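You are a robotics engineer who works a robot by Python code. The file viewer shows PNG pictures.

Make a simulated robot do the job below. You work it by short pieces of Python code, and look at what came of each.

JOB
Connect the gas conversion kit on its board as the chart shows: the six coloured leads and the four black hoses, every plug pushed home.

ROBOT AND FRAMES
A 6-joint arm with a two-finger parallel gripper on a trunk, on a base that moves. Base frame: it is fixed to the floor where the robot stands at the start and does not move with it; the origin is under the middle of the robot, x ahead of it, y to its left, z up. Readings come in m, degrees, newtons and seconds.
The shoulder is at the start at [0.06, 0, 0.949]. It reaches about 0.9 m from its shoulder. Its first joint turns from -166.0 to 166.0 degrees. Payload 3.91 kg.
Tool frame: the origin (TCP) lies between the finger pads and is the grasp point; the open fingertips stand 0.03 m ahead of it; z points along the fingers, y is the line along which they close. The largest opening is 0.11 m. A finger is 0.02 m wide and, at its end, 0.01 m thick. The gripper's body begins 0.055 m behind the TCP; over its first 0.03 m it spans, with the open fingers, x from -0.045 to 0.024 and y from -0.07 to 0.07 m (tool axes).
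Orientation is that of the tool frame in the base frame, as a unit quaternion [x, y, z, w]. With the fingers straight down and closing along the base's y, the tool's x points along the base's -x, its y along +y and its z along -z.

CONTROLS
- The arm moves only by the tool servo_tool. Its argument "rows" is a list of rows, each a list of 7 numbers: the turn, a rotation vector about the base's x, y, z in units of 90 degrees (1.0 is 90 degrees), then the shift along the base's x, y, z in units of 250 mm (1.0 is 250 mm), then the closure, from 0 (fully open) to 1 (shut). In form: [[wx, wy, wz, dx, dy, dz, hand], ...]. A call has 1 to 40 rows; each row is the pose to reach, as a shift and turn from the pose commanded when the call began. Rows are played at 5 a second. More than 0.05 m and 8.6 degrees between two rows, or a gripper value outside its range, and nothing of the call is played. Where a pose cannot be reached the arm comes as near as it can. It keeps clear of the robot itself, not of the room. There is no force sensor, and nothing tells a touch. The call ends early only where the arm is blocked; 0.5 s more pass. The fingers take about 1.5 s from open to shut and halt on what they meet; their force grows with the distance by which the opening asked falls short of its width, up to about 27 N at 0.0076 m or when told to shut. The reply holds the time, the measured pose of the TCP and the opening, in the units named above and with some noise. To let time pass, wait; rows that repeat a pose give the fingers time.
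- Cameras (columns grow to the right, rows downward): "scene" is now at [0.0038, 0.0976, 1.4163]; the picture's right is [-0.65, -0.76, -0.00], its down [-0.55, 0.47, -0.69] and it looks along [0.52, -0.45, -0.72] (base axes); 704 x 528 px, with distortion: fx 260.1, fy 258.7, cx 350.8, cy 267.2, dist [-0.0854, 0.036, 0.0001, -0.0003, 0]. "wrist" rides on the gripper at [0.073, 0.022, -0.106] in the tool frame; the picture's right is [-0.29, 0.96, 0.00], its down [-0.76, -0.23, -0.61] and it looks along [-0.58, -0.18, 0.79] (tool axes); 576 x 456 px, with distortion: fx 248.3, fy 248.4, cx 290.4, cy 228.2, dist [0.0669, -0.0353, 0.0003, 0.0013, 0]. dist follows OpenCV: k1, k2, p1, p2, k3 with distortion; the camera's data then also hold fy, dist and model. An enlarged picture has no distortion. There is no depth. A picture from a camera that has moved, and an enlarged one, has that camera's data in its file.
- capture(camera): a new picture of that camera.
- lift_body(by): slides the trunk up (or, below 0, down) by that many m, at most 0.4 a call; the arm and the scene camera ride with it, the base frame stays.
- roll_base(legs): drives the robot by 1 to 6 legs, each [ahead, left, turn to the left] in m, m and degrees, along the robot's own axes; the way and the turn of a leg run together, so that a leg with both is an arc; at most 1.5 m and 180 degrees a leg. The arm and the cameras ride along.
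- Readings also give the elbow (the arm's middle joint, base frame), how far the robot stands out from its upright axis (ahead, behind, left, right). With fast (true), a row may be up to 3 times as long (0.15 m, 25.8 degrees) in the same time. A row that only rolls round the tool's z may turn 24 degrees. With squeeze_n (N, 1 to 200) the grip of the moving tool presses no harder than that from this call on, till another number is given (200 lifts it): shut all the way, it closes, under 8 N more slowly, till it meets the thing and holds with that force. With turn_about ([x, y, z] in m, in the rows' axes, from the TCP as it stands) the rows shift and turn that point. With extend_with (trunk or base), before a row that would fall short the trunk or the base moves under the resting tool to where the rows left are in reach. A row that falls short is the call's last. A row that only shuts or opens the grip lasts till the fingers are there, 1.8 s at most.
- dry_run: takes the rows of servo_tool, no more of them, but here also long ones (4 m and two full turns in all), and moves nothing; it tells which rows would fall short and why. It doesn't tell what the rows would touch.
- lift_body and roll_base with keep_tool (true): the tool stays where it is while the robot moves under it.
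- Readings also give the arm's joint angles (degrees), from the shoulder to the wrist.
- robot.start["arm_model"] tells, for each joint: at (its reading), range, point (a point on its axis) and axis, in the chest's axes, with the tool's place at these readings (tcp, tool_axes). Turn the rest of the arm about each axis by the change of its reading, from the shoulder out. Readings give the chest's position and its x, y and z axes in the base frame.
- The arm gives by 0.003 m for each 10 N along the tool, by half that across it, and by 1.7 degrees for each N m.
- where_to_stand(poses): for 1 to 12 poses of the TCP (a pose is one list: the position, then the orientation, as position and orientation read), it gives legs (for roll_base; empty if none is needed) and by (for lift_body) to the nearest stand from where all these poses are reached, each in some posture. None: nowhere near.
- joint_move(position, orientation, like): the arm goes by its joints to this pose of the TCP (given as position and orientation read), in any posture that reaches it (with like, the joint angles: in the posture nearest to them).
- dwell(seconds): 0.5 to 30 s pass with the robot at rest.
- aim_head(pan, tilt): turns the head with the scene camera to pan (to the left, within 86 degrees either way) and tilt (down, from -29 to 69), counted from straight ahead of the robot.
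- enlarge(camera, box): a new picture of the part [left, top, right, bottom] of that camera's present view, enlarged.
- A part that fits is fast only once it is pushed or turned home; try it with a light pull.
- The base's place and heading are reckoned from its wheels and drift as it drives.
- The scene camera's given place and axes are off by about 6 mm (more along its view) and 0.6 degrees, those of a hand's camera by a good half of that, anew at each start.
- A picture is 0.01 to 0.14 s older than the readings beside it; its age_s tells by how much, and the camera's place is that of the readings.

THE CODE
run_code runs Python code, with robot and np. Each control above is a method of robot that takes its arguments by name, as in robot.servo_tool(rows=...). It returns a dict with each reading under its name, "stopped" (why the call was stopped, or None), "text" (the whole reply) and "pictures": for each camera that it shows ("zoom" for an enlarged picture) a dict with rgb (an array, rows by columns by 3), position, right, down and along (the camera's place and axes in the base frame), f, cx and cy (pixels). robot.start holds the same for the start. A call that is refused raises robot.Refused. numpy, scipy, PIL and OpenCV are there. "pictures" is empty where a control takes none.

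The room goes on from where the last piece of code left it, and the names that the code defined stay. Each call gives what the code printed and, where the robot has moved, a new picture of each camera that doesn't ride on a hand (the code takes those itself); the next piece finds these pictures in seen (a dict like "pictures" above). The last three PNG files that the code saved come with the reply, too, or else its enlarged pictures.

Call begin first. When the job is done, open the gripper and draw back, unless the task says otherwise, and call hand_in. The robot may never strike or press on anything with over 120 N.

Request:
begin()

```text
The code runs in /workdir/runs/start0.
clock: 0.0
position: [0.142, -0.3713, 1.2145]
orientation: [0.0, 1.0, 0.0, 0.0]
width: 0.11
joint angles: [77.5, 14.4, 0.0, 51.3, 0.0, 114.3, -77.5]
elbow: [0.0725, -0.0595, 1.308]
trunk travel left (down, up): [-0.389, 0.201]
robot x, y, heading: [0.0001, -0.0027, 0.1]
stands out: [0.296, 0.296, 0.296, 0.441]
chest position: [-0.0011, 0.0013, 0.9487]
chest axes: [[1.0, 0.0, 0.0001], [0.0, 1.0, 0.0003], [-0.0001, -0.0003, 1.0]]
head pan, tilt: [-40.6, 46.4]
at 0 s; pictures: scene
```

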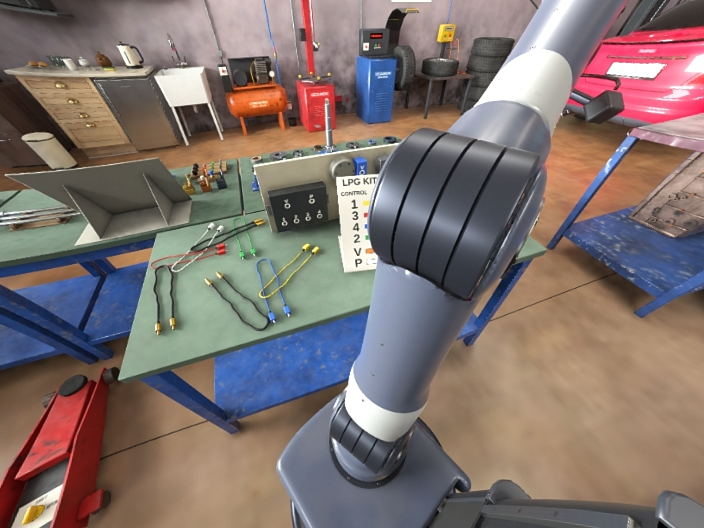

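```python
import json
for k,v in robot.start.items():
    if k!='pictures': print(k, v)
for k,v in robot.start['pictures'].items():
    print(k, {a:b for a,b in v.items() if a!='rgb'})
r=robot.capture(camera='wrist')
print(r['text'])
from PIL import Image
Image.fromarray(r['pictures']['wrist']['rgb']).save('w.png')
print({a:b for a,b in r['pictures']['wrist'].items() if a!='rgb'})
r=robot.enlarge(camera='scene', box=[120,120,420,345])
Image.fromarray(r['pictures']['zoom']['rgb']).save('z.png')
print({a:b for a,b in r['pictures']['zoom'].items() if a!='rgb'})
```

```text
stopped None
text clock: 0.0
position: [0.142, -0.3713, 1.2145]
orientation: [0.0, 1.0, 0.0, 0.0]
width: 0.11
joint angles: [77.5, 14.4, 0.0, 51.3, 0.0, 114.3, -77.5]
elbow: [0.0725, -0.0595, 1.308]
trunk travel left (down, up): [-0.389, 0.201]
robot x, y, heading: [0.0001, -0.0027, 0.1]
stands out: [0.296, 0.296, 0.296, 0.441]
chest position: [-0.0011, 0.0013, 0.9487]
chest axes: [[1.0, 0.0, 0.0001], [0.0, 1.0, 0.0003], [-0.0001, -0.0003, 1.0]]
head pan, tilt: [-40.6, 46.4]
clock 0.0
position [0.142, -0.3713, 1.2145]
orientation [0.0, 1.0, 0.0, 0.0]
width 0.11
joint angles [77.5, 14.4, 0.0, 51.3, 0.0, 114.3, -77.5]
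elbow [0.0725, -0.0595, 1.308]
trunk travel left (down, up) [-0.389, 0.201]
robot x, y, heading [0.0001, -0.0027, 0.1]
stands out [0.296, 0.296, 0.296, 0.441]
chest position [-0.0011, 0.0013, 0.9487]
chest axes [[1.0, 0.0, 0.0001], [0.0, 1.0, 0.0003], [-0.0001, -0.0003, 1.0]]
head pan, tilt [-40.6, 46.4]
arm_model {'at': [77.51, 14.41, 0.0, 51.3, 0.0, 114.29, -77.51], 'range': [[-164.0, 164.0], [-84.0, 118.0], [0.0, 0.0], [2.0, 152.0], [-164.0, 164.0], [-115.0, 115.0], [-172.0, 172.0]], 'point': [[0.0601, 0.0002, -0.1655], [0.0601, 0.0003, 0.0002], [0.066, -0.0262, 0.1059], [0.0735, -0.0597, 0.3602], [0.0973, -0.1674, 0.3771], [0.1424, -0.3707, 0.4711], [0.1424, -0.3707, 0.4011]], 'axis': [[-0.0001, -0.0003, -1.0], [0.9763, 0.2163, -0.0002], [0.0, 0.0, 0.0], [0.9763, 0.2163, -0.0002], [0.1972, -0.8898, 0.4116], [0.9763, 0.2163, -0.0002], [-0.0002, -0.0002, -1.0]], 'slides': [False, False, False, False, False, False, False], 'tcp': [0.1424, -0.3708, 0.2661], 'tool_axes': [[-1.0, 0.0001, 0.0002], [0.0001, 1.0, -0.0002], [-0.0002, -0.0002, -1.0]]}
scene {'position': array([0.0038, 0.0976, 1.4163]), 'right': array([-6.511e-01, -7.590e-01, -3.000e-04]), 'down': array([-0.5495,  0.4717, -0.6896]), 'along': array([ 0.5235, -0.4489, -0.7242]), 'f': 260.1, 'cx': 350.8, 'cy': 267.2, 'fy': 258.7, 'dist': array([-0.0854,  0.036 ,  0.0001, -0.0003,  0.    ]), 'model': 'radial', 'age_s': 0.018}
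wrist {'position': array([ 0.0694, -0.3504,  1.32  ]), 'right': array([ 2.891e-01,  9.574e-01, -5.000e-04]), 'down': array([ 0.76  , -0.2291,  0.6082]), 'along': array([ 0.5821, -0.1762, -0.7937]), 'f': 248.3, 'cx': 290.4, 'cy': 228.2, 'fy': 248.4, 'dist': array([ 0.0669, -0.0353,  0.0003,  0.0013,  0.    ]), 'model': 'radial', 'age_s': 0.045}
taken
{'position': array([ 0.0694, -0.3504,  1.32  ]), 'right': array([ 2.891e-01,  9.574e-01, -5.000e-04]), 'down': array([ 0.76  , -0.2291,  0.6082]), 'along': array([ 0.5821, -0.1762, -0.7937]), 'f': 248.3, 'cx': 290.4, 'cy': 228.2, 'fy': 248.4, 'dist': array([ 0.0669, -0.0353,  0.0003,  0.0013,  0.    ]), 'model': 'radial', 'age_s': 0.045}
{'position': array([0.0038, 0.0976, 1.4163]), 'right': array([-6.511e-01, -7.590e-01, -3.000e-04]), 'down': array([-0.5495,  0.4717, -0.6896]), 'along': array([ 0.5235, -0.4489, -0.7242]), 'f': 573.6, 'cx': 541.1, 'cy': 343.5, 'age_s': 0.018}
at 0 s; pictures: w.png, z.png
```

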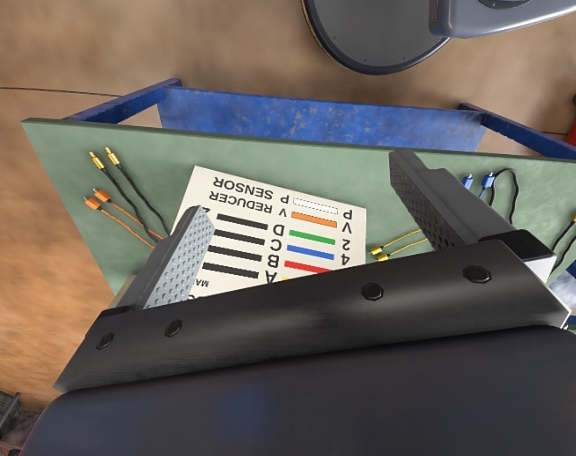

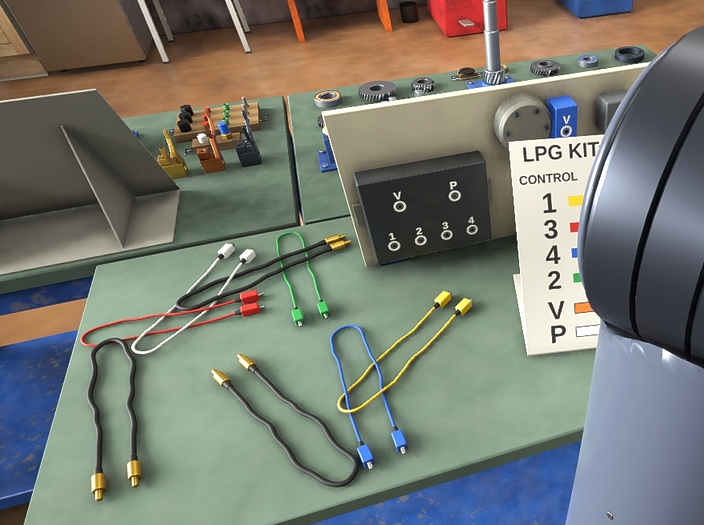

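```python
import cv2, pickle, os, time
from scipy.spatial.transform import Rotation as Rot
np.set_printoptions(precision=4, suppress=True, linewidth=160)
def save(p,name):
    Image.fromarray(p['rgb']).save(name)
def camR(p):
    R=np.stack([p['right'],p['down'],p['along']],1).astype(float)
    u,s,vt=np.linalg.svd(R); return u@vt
def K(p):
    return np.array([[p['f'],0,p['cx']],[0,p.get('fy',p['f']),p['cy']],[0,0,1.]])
def D(p):
    return np.array(p.get('dist',np.zeros(5)),float)
def ray(p,uv):
    n=cv2.undistortPointsIter(np.array(uv,float).reshape(-1,1,2),K(p),D(p),None,None,(cv2.TERM_CRITERIA_COUNT|cv2.TERM_CRITERIA_EPS,50,1e-9)).reshape(-1,2)
    d=np.c_[n,np.ones(len(n))]@camR(p).T
    d/=np.linalg.norm(d,axis=1,keepdims=True)
    return d[0] if np.ndim(uv)==1 else d
def onz(p,uv,z):
    d=ray(p,uv); o=np.array(p['position'])
    t=(z-o[2])/d[...,2]
    return o+d*t[...,None] if np.ndim(uv)>1 else o+d*t
def proj(p,X):
    X1=np.array(X,float).reshape(-1,3)
    c=(X1-np.array(p['position']))@camR(p)
    uv,_=cv2.projectPoints(c,np.zeros(3),np.zeros(3),K(p),D(p))
    uv=uv.reshape(-1,2)
    return uv[0] if np.ndim(X)==1 else uv
def tri(obs):
    A=np.zeros((3,3));b=np.zeros(3)
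    for p,uv in obs:
        d=ray(p,uv);M=np.eye(3)-np.outer(d,d);A+=M;b+=M@np.array(p['position'])
    X=np.linalg.solve(A,b)
    return X,[np.round(proj(p,X)-np.array(uv),1) for p,uv in obs]
s0=robot.start['pictures']['scene']; 
w0=robot.capture(camera='wrist')['pictures']['wrist']
print('table corner?')
for z in (0.7,0.75,0.8,0.85,0.9):
    print(z, onz(s0,(119,379),z), onz(s0,(157,234),z), onz(s0,(547,251),z), onz(w0,(22,121),z))
r=robot.aim_head(pan=0,tilt=40)
print(r['text'])
```

```text
table corner?
0.7 [0.6142 0.427  0.7   ] [1.2524 0.184  0.7   ] [ 0.0542 -1.0368  0.7   ] [ 0.0435 -0.995   0.7   ]
0.75 [0.5716 0.404  0.75  ] [1.1652 0.178  0.75  ] [ 0.0507 -0.9576  0.75  ] [ 0.0456 -0.943   0.75  ]
0.8 [0.529 0.381 0.8  ] [1.0781 0.1719 0.8   ] [ 0.0472 -0.8784  0.8   ] [ 0.0477 -0.891   0.8   ]
0.85 [0.4864 0.358  0.85  ] [0.9909 0.1659 0.85  ] [ 0.0437 -0.7992  0.85  ] [ 0.0498 -0.839   0.85  ]
0.9 [0.4438 0.335  0.9   ] [0.9038 0.1599 0.9   ] [ 0.0401 -0.7201  0.9   ] [ 0.0519 -0.7871  0.9   ]
clock: 1.5
position: [0.142, -0.3713, 1.2145]
orientation: [0.0, 1.0, 0.0, 0.0]
width: 0.11
joint angles: [77.5, 14.4, 0.0, 51.3, 0.0, 114.3, -77.5]
elbow: [0.0725, -0.0595, 1.308]
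trunk travel left (down, up): [-0.389, 0.201]
robot x, y, heading: [0.0001, -0.0027, 0.1]
stands out: [0.296, 0.296, 0.296, 0.441]
chest position: [-0.0011, 0.0014, 0.9487]
chest axes: [[1.0, 0.0, 0.0001], [0.0, 1.0, 0.0003], [-0.0001, -0.0003, 1.0]]
head pan, tilt: [0.1, 39.9]
at 1 s; pictures: scene
```

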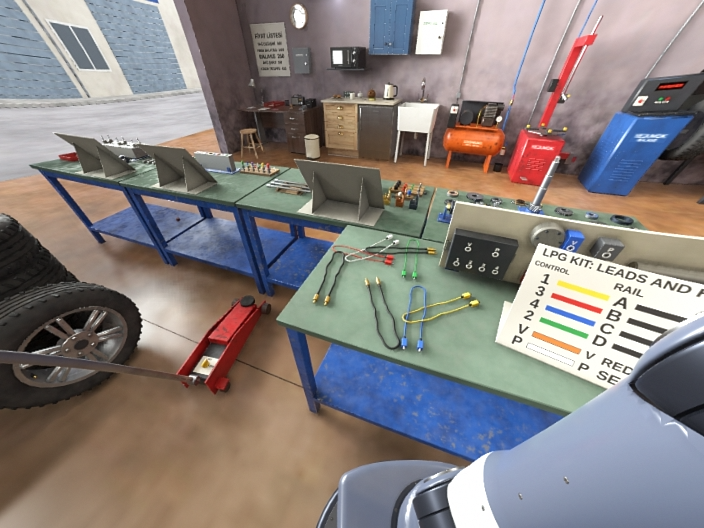

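```python
s1=seen['scene']
r=robot.roll_base(legs=[[0,0,-21]])
print(r['text'])
r=robot.aim_head(pan=-15,tilt=40)
s2=robot.capture(camera='scene')['pictures']['scene']
z=robot.enlarge(camera='scene', box=[200,130,600,430])['pictures']['zoom']; save(z,'z.png')
```

```text
clock: 2.9
position: [0.0001, -0.3973, 1.2147]
orientation: [0.181, 0.984, 0.002, 0.002]
width: 0.11
joint angles: [77.6, 14.4, 0.0, 51.3, 0.1, 114.3, -77.5]
elbow: [0.0463, -0.0833, 1.3082]
trunk travel left (down, up): [-0.389, 0.201]
robot x, y, heading: [-0.0011, 0.0006, -20.7]
stands out: [0.296, 0.296, 0.296, 0.442]
chest position: [-0.0012, 0.0014, 0.9487]
chest axes: [[0.9347, -0.3555, 0.0002], [0.3555, 0.9347, 0.0003], [-0.0002, -0.0002, 1.0]]
head pan, tilt: [0.1, 39.9]
at 4 s; pictures: scene, z.png
```

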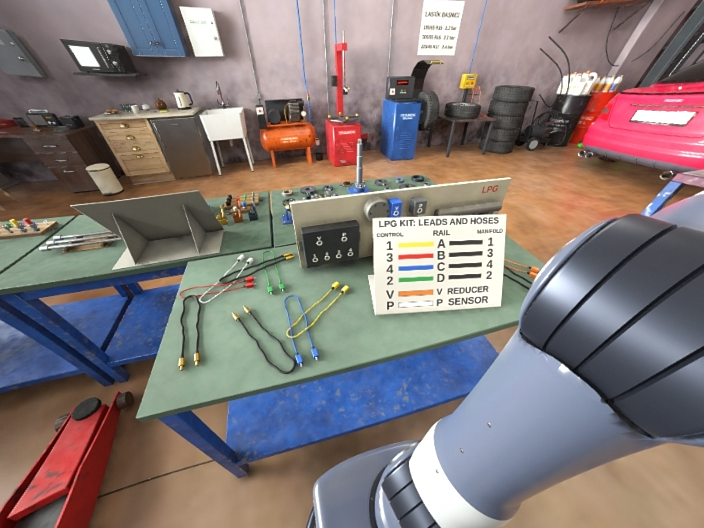

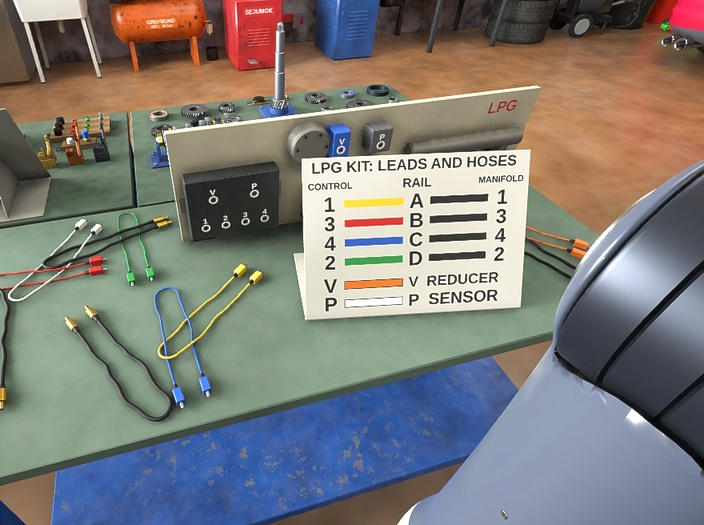

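```python
z2=z
r=robot.lift_body(by=0.19)
print(r['text'])
r=robot.aim_head(pan=-15,tilt=45)
s3=robot.capture(camera='scene')['pictures']['scene']
z3=robot.enlarge(camera='scene', box=[270,170,530,365])['pictures']['zoom']; save(z3,'z.png')
```

```text
clock: 6.9
position: [0.0002, -0.3978, 1.404]
orientation: [0.181, 0.984, 0.001, 0.001]
width: 0.11
joint angles: [77.5, 14.4, 0.0, 51.3, 0.0, 114.3, -77.5]
elbow: [0.0452, -0.0828, 1.4997]
trunk travel left (down, up): [-0.579, 0.011]
robot x, y, heading: [-0.0011, 0.0006, -20.7]
stands out: [0.296, 0.296, 0.296, 0.441]
chest position: [0.0004, 0.0009, 1.1397]
chest axes: [[0.9347, -0.3555, 0.0001], [0.3555, 0.9347, 0.0002], [-0.0002, -0.0002, 1.0]]
head pan, tilt: [-15.0, 39.9]
at 8 s; pictures: scene, z.png
```

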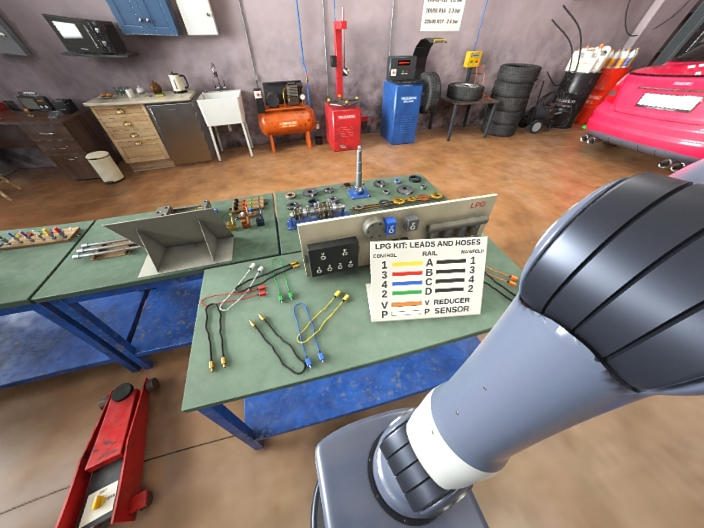

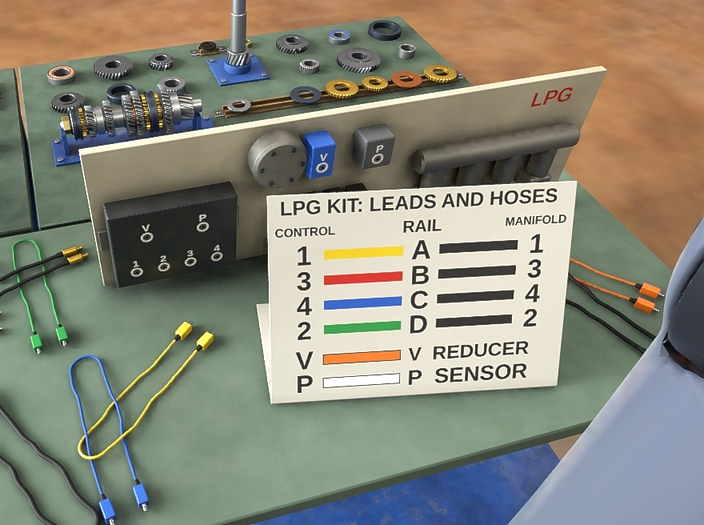

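```python
th=np.radians(-20.85)
RT=np.array([[np.cos(th),-np.sin(th),0],[np.sin(th),np.cos(th),0],[0,0,1]])
def toT(X): return np.array(X)@RT
def toB(X): return np.array(X)@RT.T
pts={'chartTL':[(z2,(302,159)),(z3,(267,196))],'chartTR':[(z2,(530,149)),(z3,(577,181))],'chartBL':[(z2,(306,319)),(z3,(272,403))],'chartBR':[(z2,(521,306)),(z3,(557,386))],
'chartbackL':[(z2,(293,254)),(z3,(257,305))],
'boardTL':[(z2,(163,133)),(z3,(81,152))],'boardTR':[(z2,(540,87)),(z3,(606,69))],'boardBL':[(z2,(183,240)),(z3,(104,283))],
'cV':[(z2,(213,200)),(z3,(147,237))],'cP':[(z2,(254,193)),(z3,(202.5,226.5))],'c1':[(z2,(206,229)),(z3,(136.5,272))],'c4':[(z2,(264.5,218))   ,(z3,(217,256.5))],
'rV':[(z2,(341,150)),(z3,(321.5,167))],'sP':[(z2,(380.5,145))   ,(z3,(377.5,158.5))],
'tabFL':[(s2,(136,417)),(s3,(182,410)),(s0,(119,379))],'tabBL':[(s2,(187,261)),(s3,(205,269)),(s0,(157,234))]}
for k,o in pts.items():
    X,e=tri(o); print(k,toT(X),e)
```

```text
chartTL [ 0.6707 -0.1108  1.0432] [array([-0., -0.]), array([0., 0.])]
chartTR [ 0.5851 -0.5196  1.0506] [array([0.4, 0.1]), array([-0.5, -0.2])]
chartBL [ 0.5172 -0.0819  0.7893] [array([0.3, 0. ]), array([-0.3, -0. ])]
chartBR [ 0.4296 -0.4826  0.8044] [array([0.3, 0.1]), array([-0.3, -0.2])]
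chartbackL [ 0.7073 -0.1183  0.7818] [array([0.6, 0. ]), array([-0.8, -0. ])]
boardTL [0.8206 0.119  1.0523] [array([ 1.3, -0.2]), array([-1.8,  0.3])]
boardTR [ 0.8195 -0.7403  1.0592] [array([0., 0.]), array([-0.1, -0. ])]
boardBL [0.8231 0.1163 0.78  ] [array([-0.1,  0. ]), array([ 0.1, -0. ])]
cV [0.7736 0.0422 0.9131] [array([ 0.4, -0. ]), array([-0.5,  0.1])]
cP [ 0.7693 -0.0447  0.9184] [array([ 0.2, -0. ]), array([-0.2,  0. ])]
c1 [0.7822 0.0633 0.8334] [array([ 0.1, -0. ]), array([-0.1,  0. ])]
c4 [ 0.7684 -0.0675  0.8484] [array([ 0.2, -0. ]), array([-0.3,  0. ])]
rV [ 0.778  -0.2367  0.9884] [array([-0.2, -0. ]), array([0.3, 0. ])]
sP [ 0.7756 -0.3277  0.989 ] [array([0.1, 0. ]), array([-0.1, -0. ])]
tabFL [0.3637 0.5541 0.79  ] [array([ 0.7, -0.3]), array([ 0.5, -0.5]), array([-1.3,  0.9])]
tabBL [0.9959 0.5709 0.7704] [array([1.3, 0.2]), array([-0.2, -0.1]), array([-1.2, -0.1])]
at 8 s; pictures: none, as the robot has not moved
```

```python
from scipy.spatial.transform import Slerp
ST={'hand':0.0}
def upd(r):
    ST['r']=r
    ST['p']=toT(r['position']); ST['R']=RT.T@Rot.from_quat(r['orientation']).as_matrix()
    ST['w']=r['width']; ST['q']=r['joint angles']
    return r
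def state():
    return upd(robot.dwell(seconds=0.5))
def ori(yaw=0,tilt=0,top=False,roll=0):
    # T frame. fingers lean by tilt from straight down toward heading yaw; top: camera on the upper/far side
    a=np.radians(tilt)
    z=np.array([np.sin(a),0,-np.cos(a)]); x=np.array([-np.cos(a),0,-np.sin(a)])
    if top: x=-x
    R=np.stack([x,np.cross(z,x),z],1)
    return Rot.from_euler('z',yaw,degrees=True).as_matrix()@Rot.from_euler('x',roll,degrees=True).as_matrix()@R
def quatB(R): return Rot.from_matrix(RT@R).as_quat().tolist()
def mkrows(p0,R0,wps,step=0.04,astep=7.5,hand=None):
    rows=[];pc,Rc=np.array(p0,float),R0
    h=ST['hand'] if hand is None else hand
    for p,R in wps:
        p=np.array(p,float)
        if R is None: R=Rc
        rv=Rot.from_matrix(R@Rc.T).as_rotvec()
        n=max(1,int(np.ceil(max(np.linalg.norm(p-pc)/step,np.degrees(np.linalg.norm(rv))/astep))))
        for i in range(1,n+1):
            pi=pc+(p-pc)*i/n; Ri=Rot.from_rotvec(rv*i/n).as_matrix()@Rc
            rows.append((pi,Ri,h))
        pc,Rc=p,R
    return rows
def enc(p0,R0,rows):
    return [list(toB(Rot.from_matrix(Ri@R0.T).as_rotvec())/(np.pi/2))+list(toB(pi-p0)/0.25)+[float(h)] for pi,Ri,h in rows]
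def sync():
    state(); ST['pc']=ST['p'].copy(); ST['Rc']=ST['R'].copy()
def path(wps,step=0.04,astep=7.5,hand=None,quiet=False,**kw):
    if hand is not None: ST['hand']=hand
    rows=mkrows(ST['pc'],ST['Rc'],wps,step,astep)
    while rows:
        ch,rows=rows[:40],rows[40:]
        r=upd(robot.servo_tool(rows=enc(ST['pc'],ST['Rc'],ch),**kw))
        ST['pc'],ST['Rc']=ch[-1][0].copy(),ch[-1][1].copy()
        e=ST['p']-ST['pc']; ea=np.degrees(Rot.from_matrix(ST['R']@ST['Rc'].T).as_rotvec())
        if r['stopped'] or np.linalg.norm(e)>0.012:
            print('!! STOP',r['stopped'],'err',e,ea); print(r['text'])
            ST['pc']=ST['p'].copy(); ST['Rc']=ST['R'].copy()
            raise RuntimeError('stopped')
    if not quiet: print('at',ST['p'],'err mm',np.round(e*1000,1),'deg',np.round(ea,2),'w',ST['w'],'q',ST['q'])
    return r
def go(p,R=None,**kw): return path([(p,R)],**kw)
def dry(wps):
    rows=mkrows(ST['pc'],ST['Rc'],wps,0.1,20)
    r=robot.dry_run(rows=enc(ST['pc'],ST['Rc'],rows[:40])); print(r['text']); return r
def jm(p,R,like=None):
    kw={} if like is None else {'like':like}
    r=upd(robot.joint_move(position=toB(p).tolist(),orientation=quatB(R),**kw))
    ST['pc']=np.array(p,float); ST['Rc']=R.copy()
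    print('jm',ST['p'],r['stopped'],ST['q']); return r
def cvt(p):
    q=dict(p)
    for k in ('position','right','down','along'): q[k]=toT(p[k])
    q['tp']=ST['p'].copy(); q['tR']=ST['R'].copy()
    return q
def cap(cam='wrist',name=None):
    p=cvt(robot.capture(camera=cam)['pictures'][cam]); p['cam']=cam
    if name: save(p,name)
    return p
def zoom(cam,box,name=None):
    p=cvt(robot.enlarge(camera=cam,box=[float(b) for b in box])['pictures']['zoom']); p['cam']=cam
    if name: save(p,name)
    return p
sync()
print(ST['p'],ST['R'])
a=zoom('scene',[190,250,320,347],'a.png')
b=zoom('scene',[240,285,370,382],'b.png')
c=zoom('scene',[290,200,420,297],'c.png')
dry([((0.35,-0.35,1.35),ori(0,0)),((0.55,-0.3,1.3),ori(0,10))])
```

```text
[ 0.1418 -0.3718  1.4043] [[-1.     -0.0001  0.0016]
 [-0.0001  1.      0.0023]
 [-0.0016  0.0023 -1.    ]]
every row is in reach
at 8 s; pictures: scene, a.png, b.png, c.png
```

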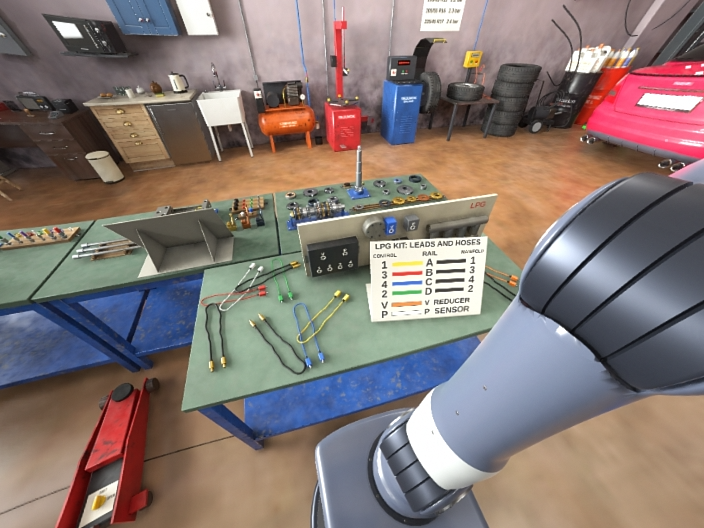

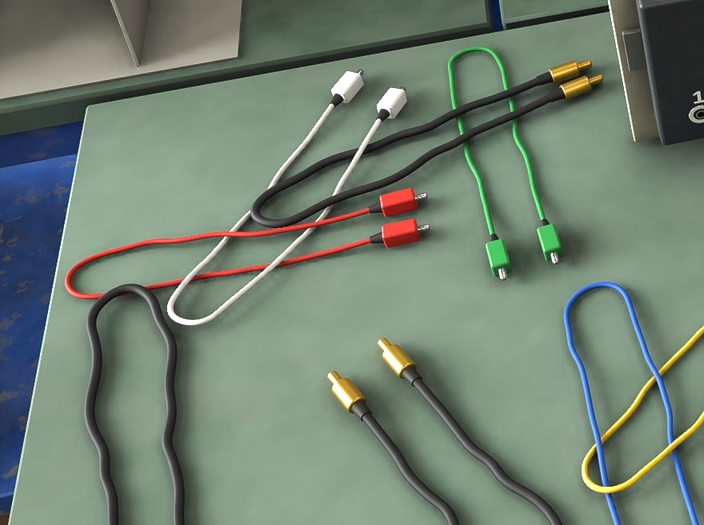

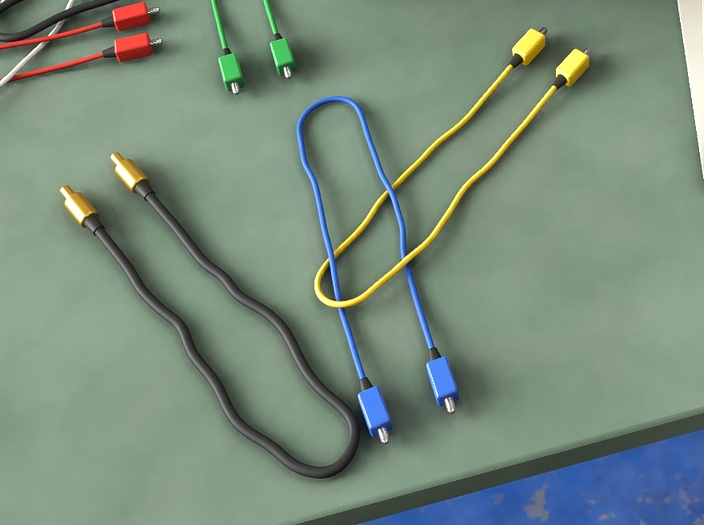

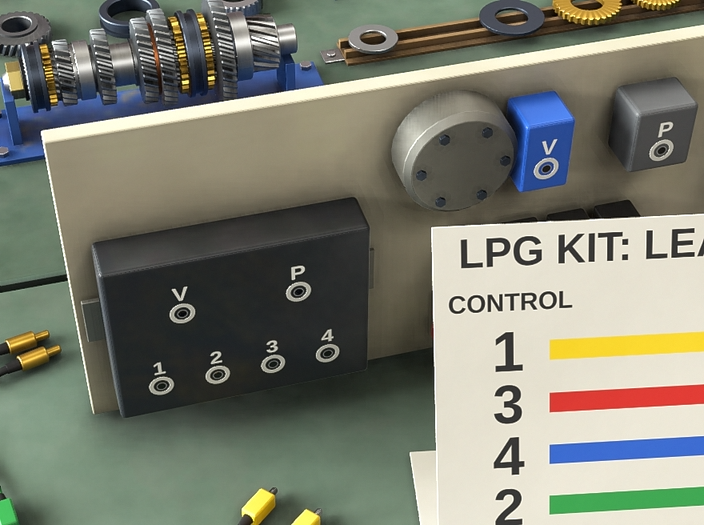

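```python
path([((0.35,-0.35,1.35),ori(0,0)),((0.68,-0.3,1.2),ori(0,15))])
w1=cap('wrist','w.png')
```

```text
at [ 0.6803 -0.2984  1.2013] err mm [0.3 1.6 1.3] deg [-0.01  0.04 -0.3 ] w 0.11 q [27.8, 62.6, 0.0, 10.8, 6.9, 93.2, -26.4]
at 13 s; pictures: scene, w.png
```

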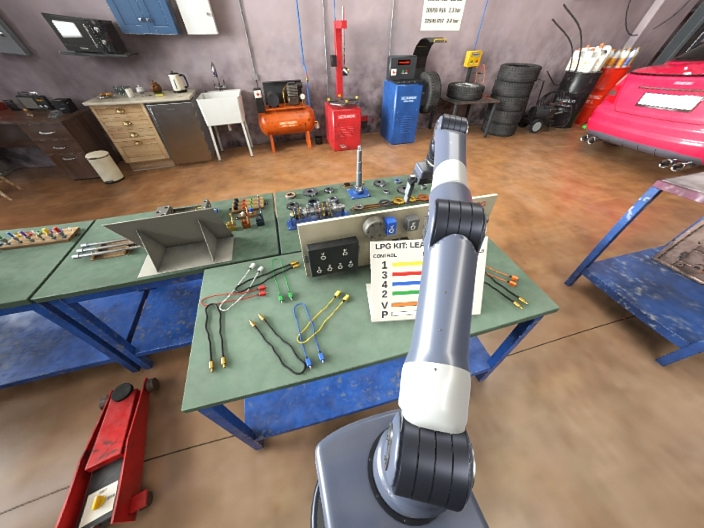

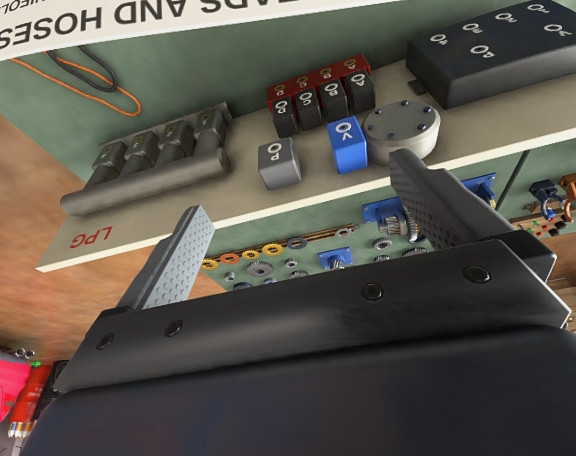

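```python
def save180(p,name): Image.fromarray(p['rgb'][::-1,::-1]).save(name)
a=zoom('wrist',[250,35,400,190]); save180(a,'a.png')
b=zoom('wrist',[50,80,250,230]); save180(b,'b.png')
print(a['rgb'].shape,b['rgb'].shape,a['f'],b['f'])
c=zoom('scene',[450,230,570,320],'c.png')
```

```text
(454, 576, 3) (454, 576, 3) 749.5 733.6
at 13 s; pictures: a.png, b.png, c.png
```

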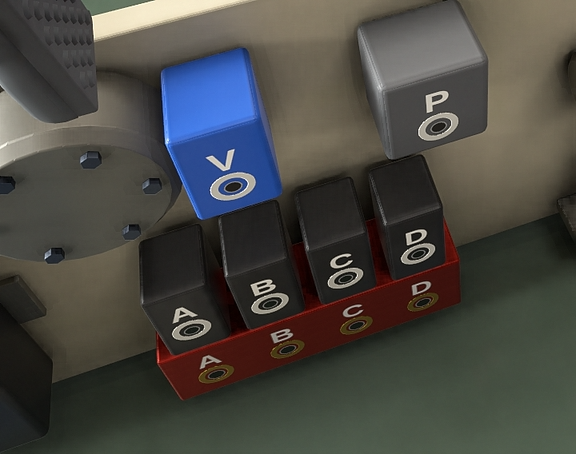

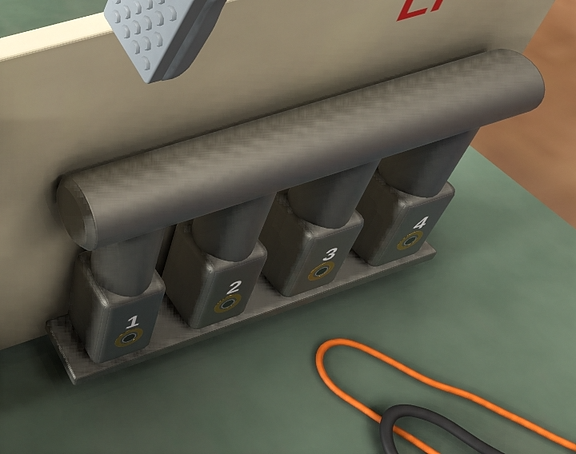

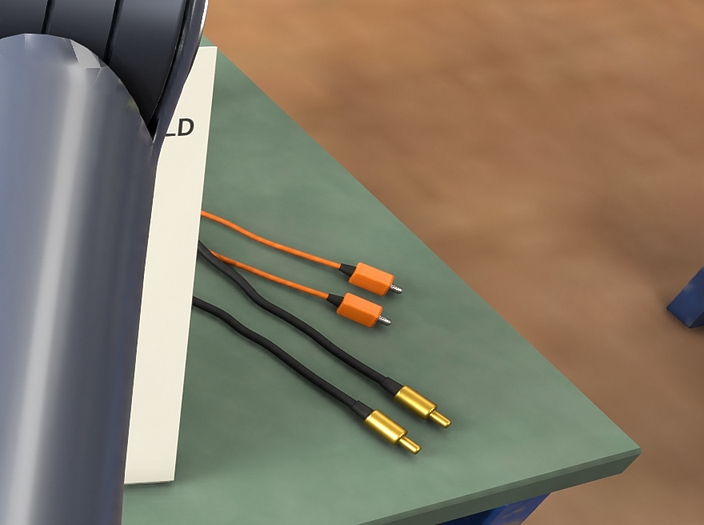

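```python
path([((0.55,-0.15,1.25),ori(0,15)),((0.45,0.15,1.25),ori(90,60))])
s=cap('scene')
c0=proj(s,ST['p']-0.12*ST['R'][:,2]); print(c0, s['position'])
def drawtool(p,name,R=None,P=None):
    R=ST['R'] if R is None else R; P=ST['p'] if P is None else P
    im=p['rgb'].copy()
    for zz in np.arange(0.05,-0.31,-0.05):
        for xx in (-0.05,0,0.05,0.1):
            uv=proj(p,P+R@np.array([xx,0,zz]))
            cv2.circle(im,tuple(int(round(t)) for t in uv),2,(255,0,0) if xx==0 else (255,255,0),-1)
    Image.fromarray(im).save(name)
g1=zoom('scene',[c0[0]-130,c0[1]-100,c0[0]+130,c0[1]+100]); drawtool(g1,'a.png')
```

```text
at [0.4506 0.1496 1.2511] err mm [ 0.6 -0.4  1.1] deg [-0.17 -0.13 -0.01] w 0.11 q [4.0, 17.9, 0.0, 91.7, 60.4, 83.6, -109.1]
[336.9022 218.503 ] [0.0234 0.1315 1.6083]
at 18 s; pictures: scene, a.png
```

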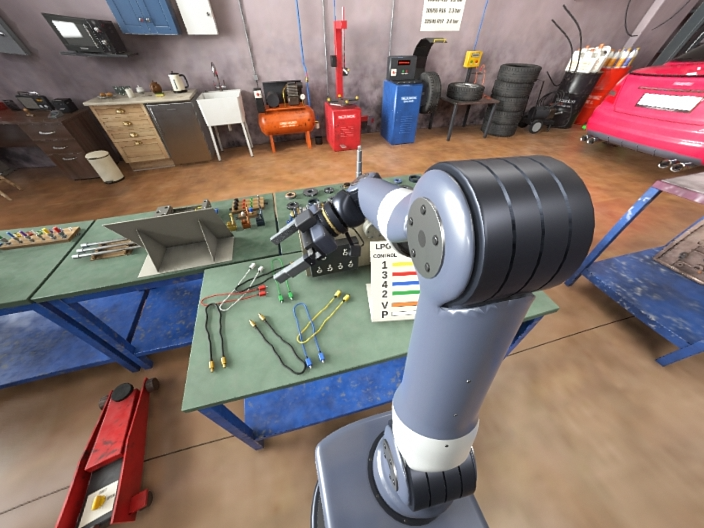

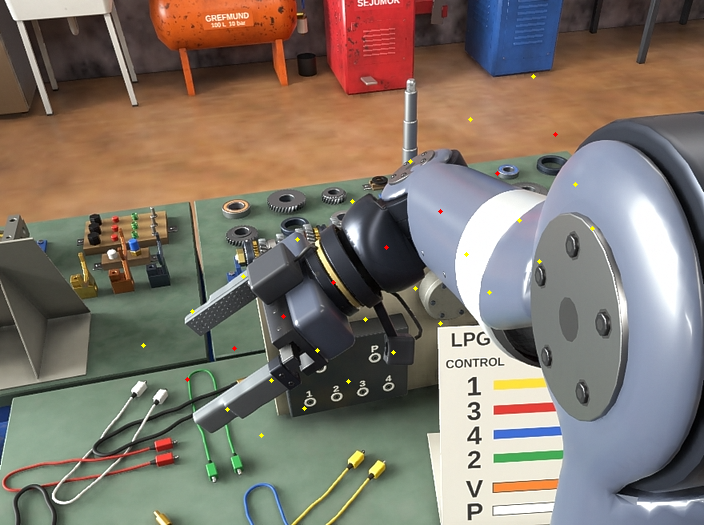

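```python
P=np.array([0.42,0.25,1.3]); d=np.array([0.42,0.13,1.3])-s['position']; d/=np.linalg.norm(d)
z_=np.array([0,1.,0]); z_-=d*(z_@d); z_/=np.linalg.norm(z_)
y_=d*np.sign(d@ST['R'][:,1]); R1=np.stack([np.cross(y_,z_),y_,z_],1)
dry([(P,R1)])
go(P,R1)
s=cap('scene'); c0=proj(s,ST['p']-0.11*ST['R'][:,2])
g1=zoom('scene',[c0[0]-100,c0[1]-75,c0[0]+100,c0[1]+75]); drawtool(g1,'a.png')
```

```text
every row is in reach
at [0.4204 0.2499 1.3006] err mm [ 0.4 -0.1  0.6] deg [-0.13 -0.12  0.18] w 0.11 q [-7.0, 18.2, 0.0, 101.2, 93.3, 83.7, -82.0]
at 20 s; pictures: scene, a.png
```

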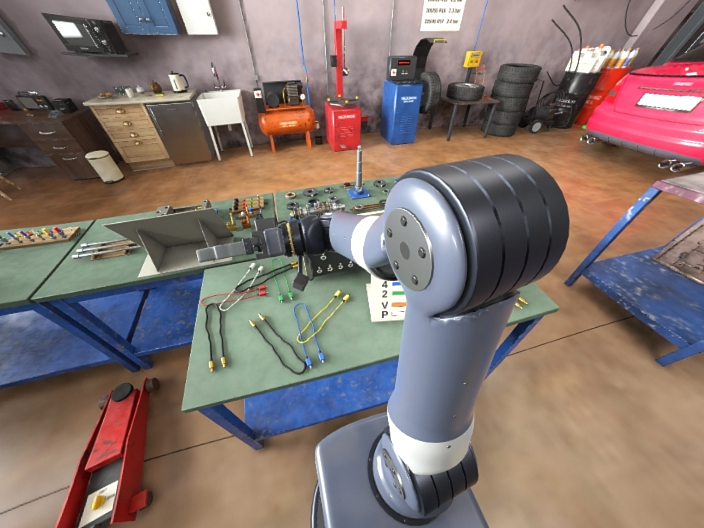

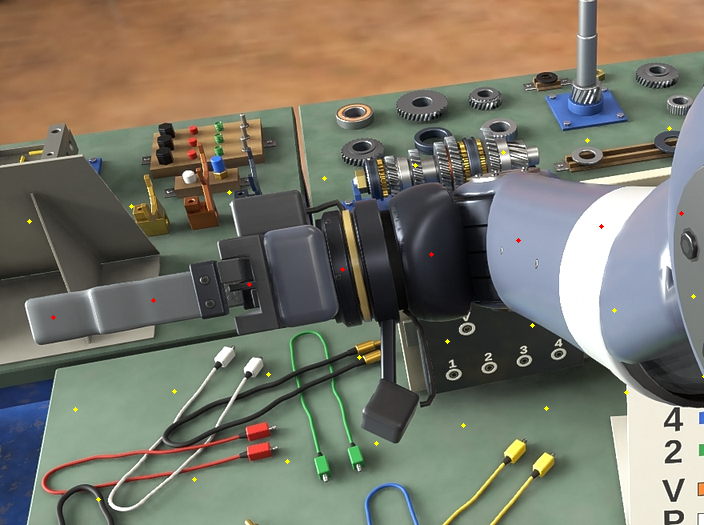

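```python
wp=[((0.5,0.1,1.28),ori(0,30)),((0.62,0.0,1.15),ori(-70,50))]
dry(wp); path(wp)
w2=cap('wrist'); save180(w2,'w.png')
a=zoom('wrist',[100,0,440,260]); save180(a,'a.png')
```

```text
every row is in reach
at [0.6208 0.0008 1.1518] err mm [0.8 0.8 1.8] deg [-0.27  0.08  0.06] w 0.11 q [-16.3, 42.4, 0.0, 68.0, -52.6, 74.4, 103.6]
at 25 s; pictures: scene, w.png, a.png
```

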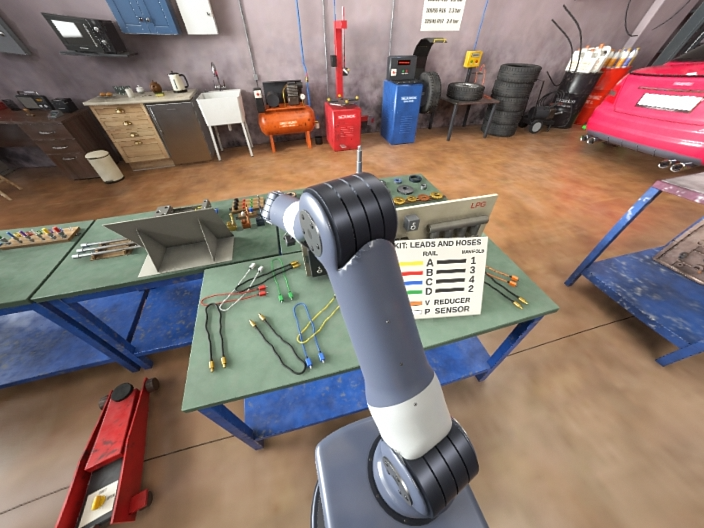

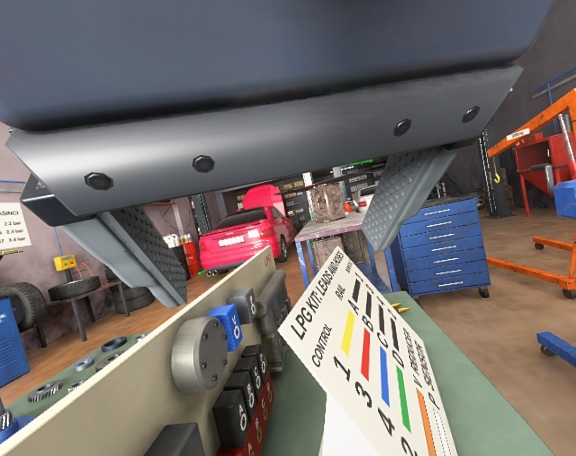

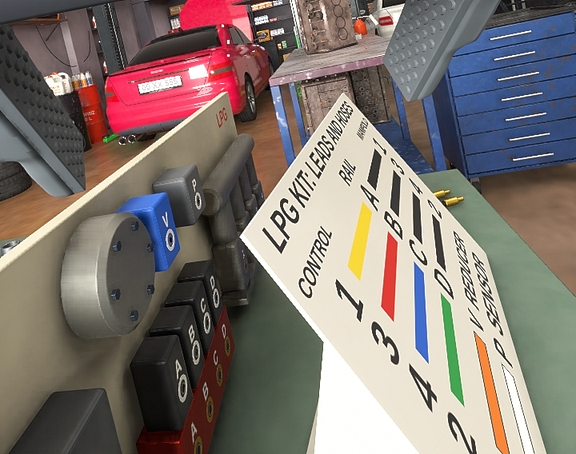

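```python
wp=[((0.70,0.03,1.08),ori(-90,35))]
dry(wp); path(wp)
w3=cap('wrist'); save180(w3,'w.png')
a=zoom('wrist',[100,0,440,260]); save180(a,'a.png')
```

```text
every row is in reach
at [0.7014 0.0329 1.0813] err mm [1.4 2.9 1.3] deg [ 0.12  0.21 -0.24] w 0.11 q [-13.0, 67.3, 0.0, 27.2, -33.9, 93.8, 103.5]
at 26 s; pictures: scene, w.png, a.png
```

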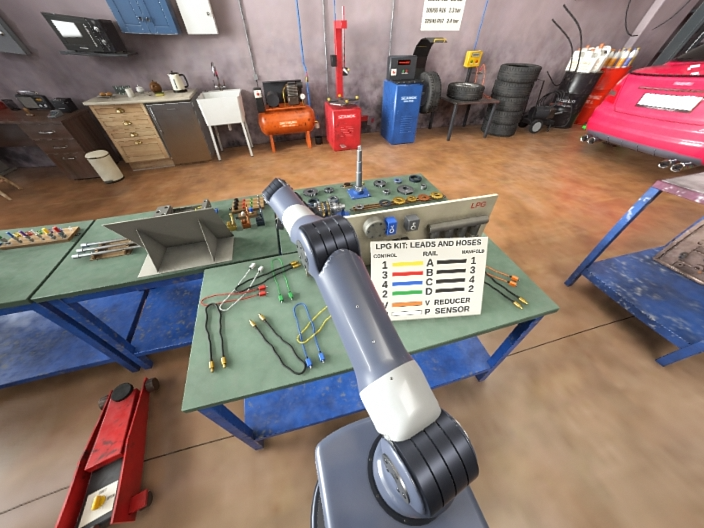

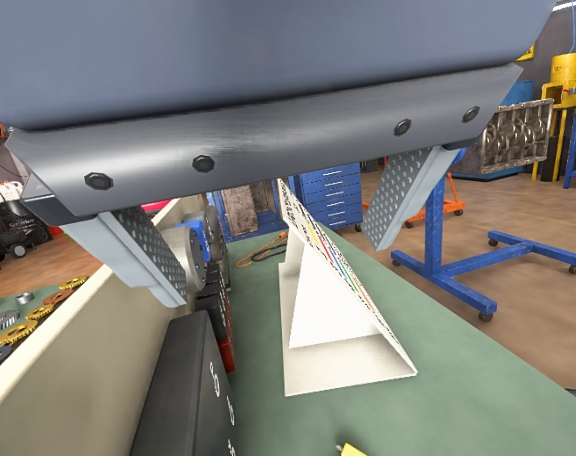

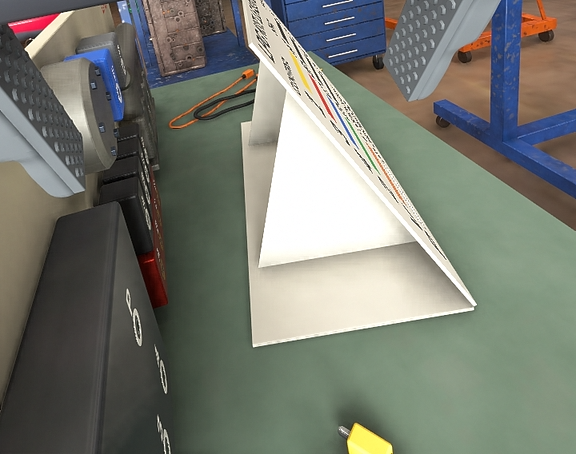

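```python
w3z=a
t0=time.time()
wp=[((0.62,0.1,1.12),ori(-45,40)),((0.64,0.06,0.98),ori(0,50))]
dry(wp); path(wp)
print(time.time()-t0)
w4=cap('wrist'); save180(w4,'w.png')
print(time.time()-t0)
c0=proj(w4,np.array([0.773,0.0,0.875])); print(c0)
a=zoom('wrist',[c0[0]-110,c0[1]-87,c0[0]+110,c0[1]+87]); save180(a,'a.png')
print(time.time()-t0)
def rect(p,X,half=0.016,res=0.0001,ax=((0,-1,0),(0,0,-1))):
    hx,hy=(half,half) if np.isscalar(half) else half
    gx=np.arange(-round(hx/res),round(hx/res)+1)*res; gy=np.arange(-round(hy/res),round(hy/res)+1)*res
    G=np.array(X)+gx[None,:,None]*np.array(ax[0])+gy[:,None,None]*np.array(ax[1])
    c=(G.reshape(-1,3)-p['position'])@camR(p)
    x=c[:,0]/c[:,2]; y=c[:,1]/c[:,2]; k=D(p); r2=x*x+y*y; f=1+k[0]*r2+k[1]*r2*r2
    xd=x*f+2*k[2]*x*y+k[3]*(r2+2*x*x); yd=y*f+k[2]*(r2+2*y*y)+2*k[3]*x*y
    U=(p['f']*xd+p['cx']).reshape(G.shape[:2]).astype(np.float32); V=(p.get('fy',p['f'])*yd+p['cy']).reshape(G.shape[:2]).astype(np.float32)
    return cv2.remap(p['rgb'],U,V,cv2.INTER_CUBIC),G
im,G=rect(a,(0.773,0,0.875),(0.11,0.09),0.00025); Image.fromarray(im).save('b.png')
```

```text
every row is in reach
at [0.6393 0.0611 0.9797] err mm [-0.7  1.1 -0.3] deg [-0.02  0.05 -0.14] w 0.11 q [-8.1, 48.7, 0.0, 95.4, -154.7, 15.1, 160.8]
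1.6336731910705566
2.6357719898223877
[239.8953 149.5199]
3.50423526763916
at 30 s; pictures: scene, w.png, a.png, b.png
```

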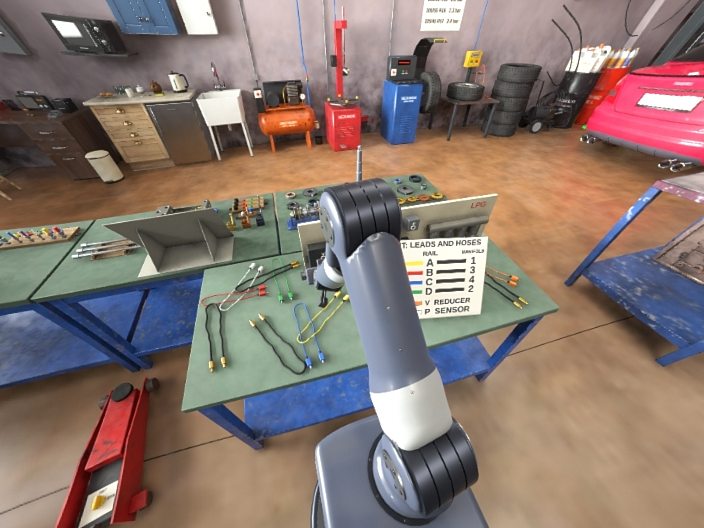

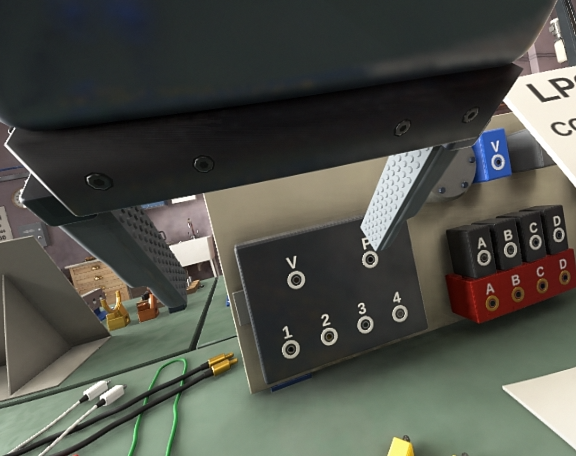

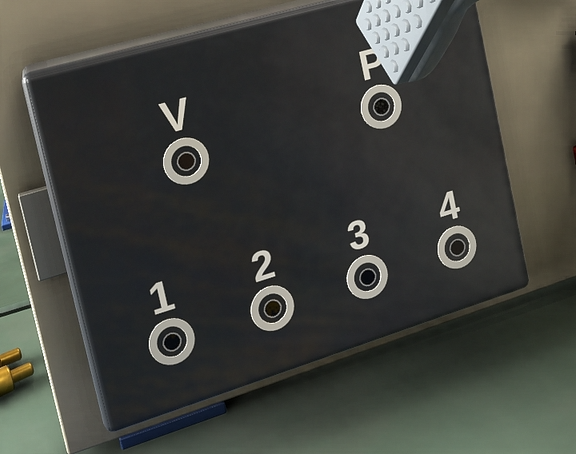

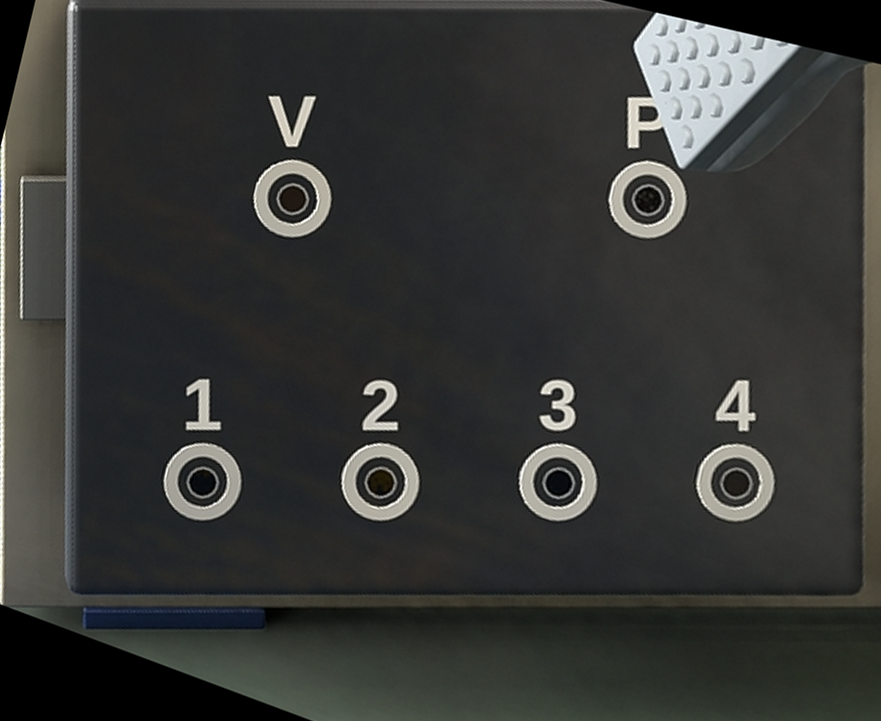

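```python
AM=robot.start['arm_model']
JI=[0,1,3,4,5,6]
Q0=np.array(AM['at']); PT=np.array(AM['point']); AX=np.array(AM['axis']); RG=np.array(AM['range'])
TCP0=np.array(AM['tcp']); TR0=np.array(AM['tool_axes']).T
def fk(q,full=False):
    R=np.eye(3);t=np.zeros(3);pts=[];axs=[]
    for j in JI:
        pts.append(R@PT[j]+t);axs.append(R@AX[j])
        Rj=Rot.from_rotvec(AX[j]/np.linalg.norm(AX[j])*np.radians(q[j]-Q0[j])).as_matrix()
        t=t+R@(PT[j]-Rj@PT[j]);R=R@Rj
    p=R@TCP0+t;Rt=R@TR0
    return (p,Rt,np.array(pts),np.array(axs)) if full else (p,Rt)
def chest():
    r=ST['r']; return toT(r['chest position']), RT.T@np.array(r['chest axes']).T
def ik(p,R,q,ch=None):
    c,Rc=chest() if ch is None else ch
    p=Rc.T@(np.array(p)-c);R=Rc.T@R;q=np.array(q,float)
    for it in range(60):
        pp,RR,pts,axs=fk(q,True)
        e=np.r_[p-pp,0.3*Rot.from_matrix(R@RR.T).as_rotvec()]
        if np.linalg.norm(e)<2e-5:break
        J=np.r_[np.cross(axs,pp-pts).T,0.3*axs.T]
        dq=J.T@np.linalg.solve(J@J.T+1e-5*np.eye(6),e)
        dq*=min(1,0.3/np.abs(dq).max())
        q[JI]+=np.degrees(dq)
    return q,np.linalg.norm(e)
def iks(p,R,ch=None):
    # natural elbow-up, unflipped-wrist solution
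    c,Rc=chest() if ch is None else ch
    w=Rc.T@(np.array(p)-0.205*R[:,2]-c)-np.array([0.06,0,0])
    best=None
    for q6 in (0,120,-120):
        q,e=ik(p,R,[-np.degrees(np.arctan2(w[1],w[0])),50,0,60,0,60,q6],ch)
        if q[5]<0: q[4]+=180;q[5]=-q[5];q[6]+=180
        q=(q+180)%360-180
        if e<1e-3: return q,e
    return q,e
def sim(wps,q=None,p0=None,R0=None,ch=None,pr=True):
    q=np.array(ST['q'] if q is None else q,float)
    rows=mkrows(ST['pc'] if p0 is None else p0,ST['Rc'] if R0 is None else R0,wps,0.02,4)
    Q=[q];E=[]
    for p,R,h in rows:
        q,e=ik(p,R,q,ch);Q.append(q);E.append(e)
    Q=np.array(Q); ok=max(E)<1e-3 and (Q>=RG[:,0]-1e-6+np.array([1,1,0,1,1,1,1])).all() and (Q<=RG[:,1]+1e-6-np.array([1,1,0,1,1,1,1])).all()
    if pr: print('sim ok' if ok else 'sim BAD','maxerr %.4f'%max(E),'min',np.round(Q.min(0)),'max',np.round(Q.max(0)),'end',np.round(Q[-1]),'maxstep',np.round(np.abs(np.diff(Q,axis=0)).max()))
    return ok,Q
p_,R_=fk(ST['q']); c_,Rc_=chest(); print(c_+Rc_@p_,ST['p'],np.degrees(Rot.from_matrix(Rc_@R_@ST['R'].T).as_rotvec()))
def ringfit(p,X,ro=0.0097,ri=0.0058,half=0.02,gold=False):
    res=0.0001
    im,G=rect(p,X,half,res); f=im.astype(np.float32)
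    g=(f[...,0]+f[...,1])/2-f[...,2] if gold else f.min(2)
    n=int(0.0108/res); yy,xx=np.mgrid[-n:n+1,-n:n+1]*res; rr=np.hypot(xx,yy)
    T=(np.clip((ro-rr)/0.0003+.5,0,1)*np.clip((rr-ri)/0.0003+.5,0,1)).astype(np.float32)
    M=((rr<0.0108)&(rr>0.0046)).astype(np.float32)
    C=cv2.matchTemplate(g,T,cv2.TM_CCOEFF_NORMED,mask=M); C[~np.isfinite(C)]=-1; C[C>1.001]=-1
    j,i=np.unravel_index(C.argmax(),C.shape)
    Y=G[j+n,i+n]
    return Y,float(C.max()),im
SOCK={'cV':(0.773,0.037,0.915),'cP':(0.773,-0.052,0.915),'c1':(0.773,0.059,0.8445),'c2':(0.773,0.015,0.8445),'c3':(0.773,-0.029,0.8445),'c4':(0.773,-0.074,0.8445)}
for k,X in SOCK.items():
    Y,sc,im=ringfit(a,X); print(k,Y,sc)
for tl in (25,30):
  for P in [(0.74,0,0.87),(0.74,0,0.95),(0.65,0.05,0.95)]:
    print(tl,P,iks(P,ori(0,tl)))
```

```text
[0.641  0.06   0.9792] [0.6393 0.0611 0.9797] [-0.0975  0.0929 -0.0535]
cV [0.773  0.0371 0.9155] 0.9039385914802551
cP [ 0.773  -0.0518  0.9152] 0.9069746136665344
c1 [0.773  0.0595 0.8447] 0.9058921933174133
c2 [0.773  0.0151 0.8447] 0.9081571698188782
c3 [ 0.773  -0.0294  0.8446] 0.9111471176147461
c4 [ 0.773  -0.0737  0.8445] 0.9102968573570251
25 (0.74, 0, 0.87) (array([ 0.0886, 72.2122,  0.    , 53.8534,  0.1619, 28.8698, -0.1805]), np.float64(2.3217682461280375e-07))
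25 (0.74, 0, 0.95) (array([ 0.0959, 63.6743,  0.    , 55.6261,  0.1396, 35.6348, -0.1588]), np.float64(9.590324638727684e-06))
25 (0.65, 0.05, 0.95) (array([-5.5908, 52.9512,  0.    , 78.6682, -5.8301, 23.5258, 10.4572]), np.float64(1.6354949495076942e-06))
30 (0.74, 0, 0.87) (array([ 0.0895, 71.179 ,  0.    , 58.2071,  0.2312, 20.5492, -0.2492]), np.float64(9.311451807316087e-06))
30 (0.74, 0, 0.95) (array([ 0.097 , 62.3283,  0.    , 60.2449,  0.1844, 27.3622, -0.2029]), np.float64(2.6259038349986178e-08))
30 (0.65, 0.05, 0.95) (array([ -5.7748,  52.2692,   0.    ,  82.2805, -10.5525,  15.7629,  15.2108]), np.float64(1.2420891093689853e-07))
at 30 s; pictures: none, as the robot has not moved
```

```python
CAL=[a]
wp=[((0.62,0.1,1.05),ori(-20,35))]
sim(wp); path(wp)
r=upd(robot.lift_body(by=-0.14,keep_tool=True)); print(r['text']); sync()
poses=[((0.70,0.02,0.93),ori(0,35)),((0.68,0.06,0.95),ori(-30,45)),((0.70,0.0,0.96),ori(20,30)),((0.68,0.03,0.98),ori(0,40,roll=-30)),((0.66,0.03,1.02),ori(0,25))]
sim(poses)
```

```text
sim ok maxerr 0.0000 min [ -17.   40.    0.   85. -155.   12.   68.] max [ -8.  49.   0.  95. -41.  32. 161.] end [-17.  40.   0.  85. -41.  32.  68.] maxstep 27.0
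at [0.6204 0.1007 1.052 ] err mm [0.4 0.7 2. ] deg [-0.26  0.24  0.04] w 0.11 q [-17.3, 40.3, 0.0, 84.4, -39.8, 33.0, 66.9]
clock: 34.1
position: [0.6168, -0.1276, 1.0527]
orientation: [0.331, 0.895, -0.106, 0.28]
width: 0.11
joint angles: [-17.3, 29.7, 0.0, 74.7, -27.0, 50.0, 50.0]
elbow: [0.2106, -0.0308, 1.3341]
trunk travel left (down, up): [-0.439, 0.151]
robot x, y, heading: [-0.0011, 0.0006, -20.7]
stands out: [0.667, 0.296, 0.296, 0.296]
chest position: [0.0008, 0.0006, 1.0026]
chest axes: [[0.9347, -0.3555, -0.0008], [0.3555, 0.9347, -0.0007], [0.001, 0.0004, 1.0]]
head pan, tilt: [-15.0, 45.0]
sim ok maxerr 0.0000 min [-17.  30.   0.  64. -57.  26. -33.] max [ 4. 45.  0. 77. 17. 52. 81.] end [-3. 37.  0. 67. -2. 52.  4.] maxstep 12.0
at 35 s; pictures: scene
```

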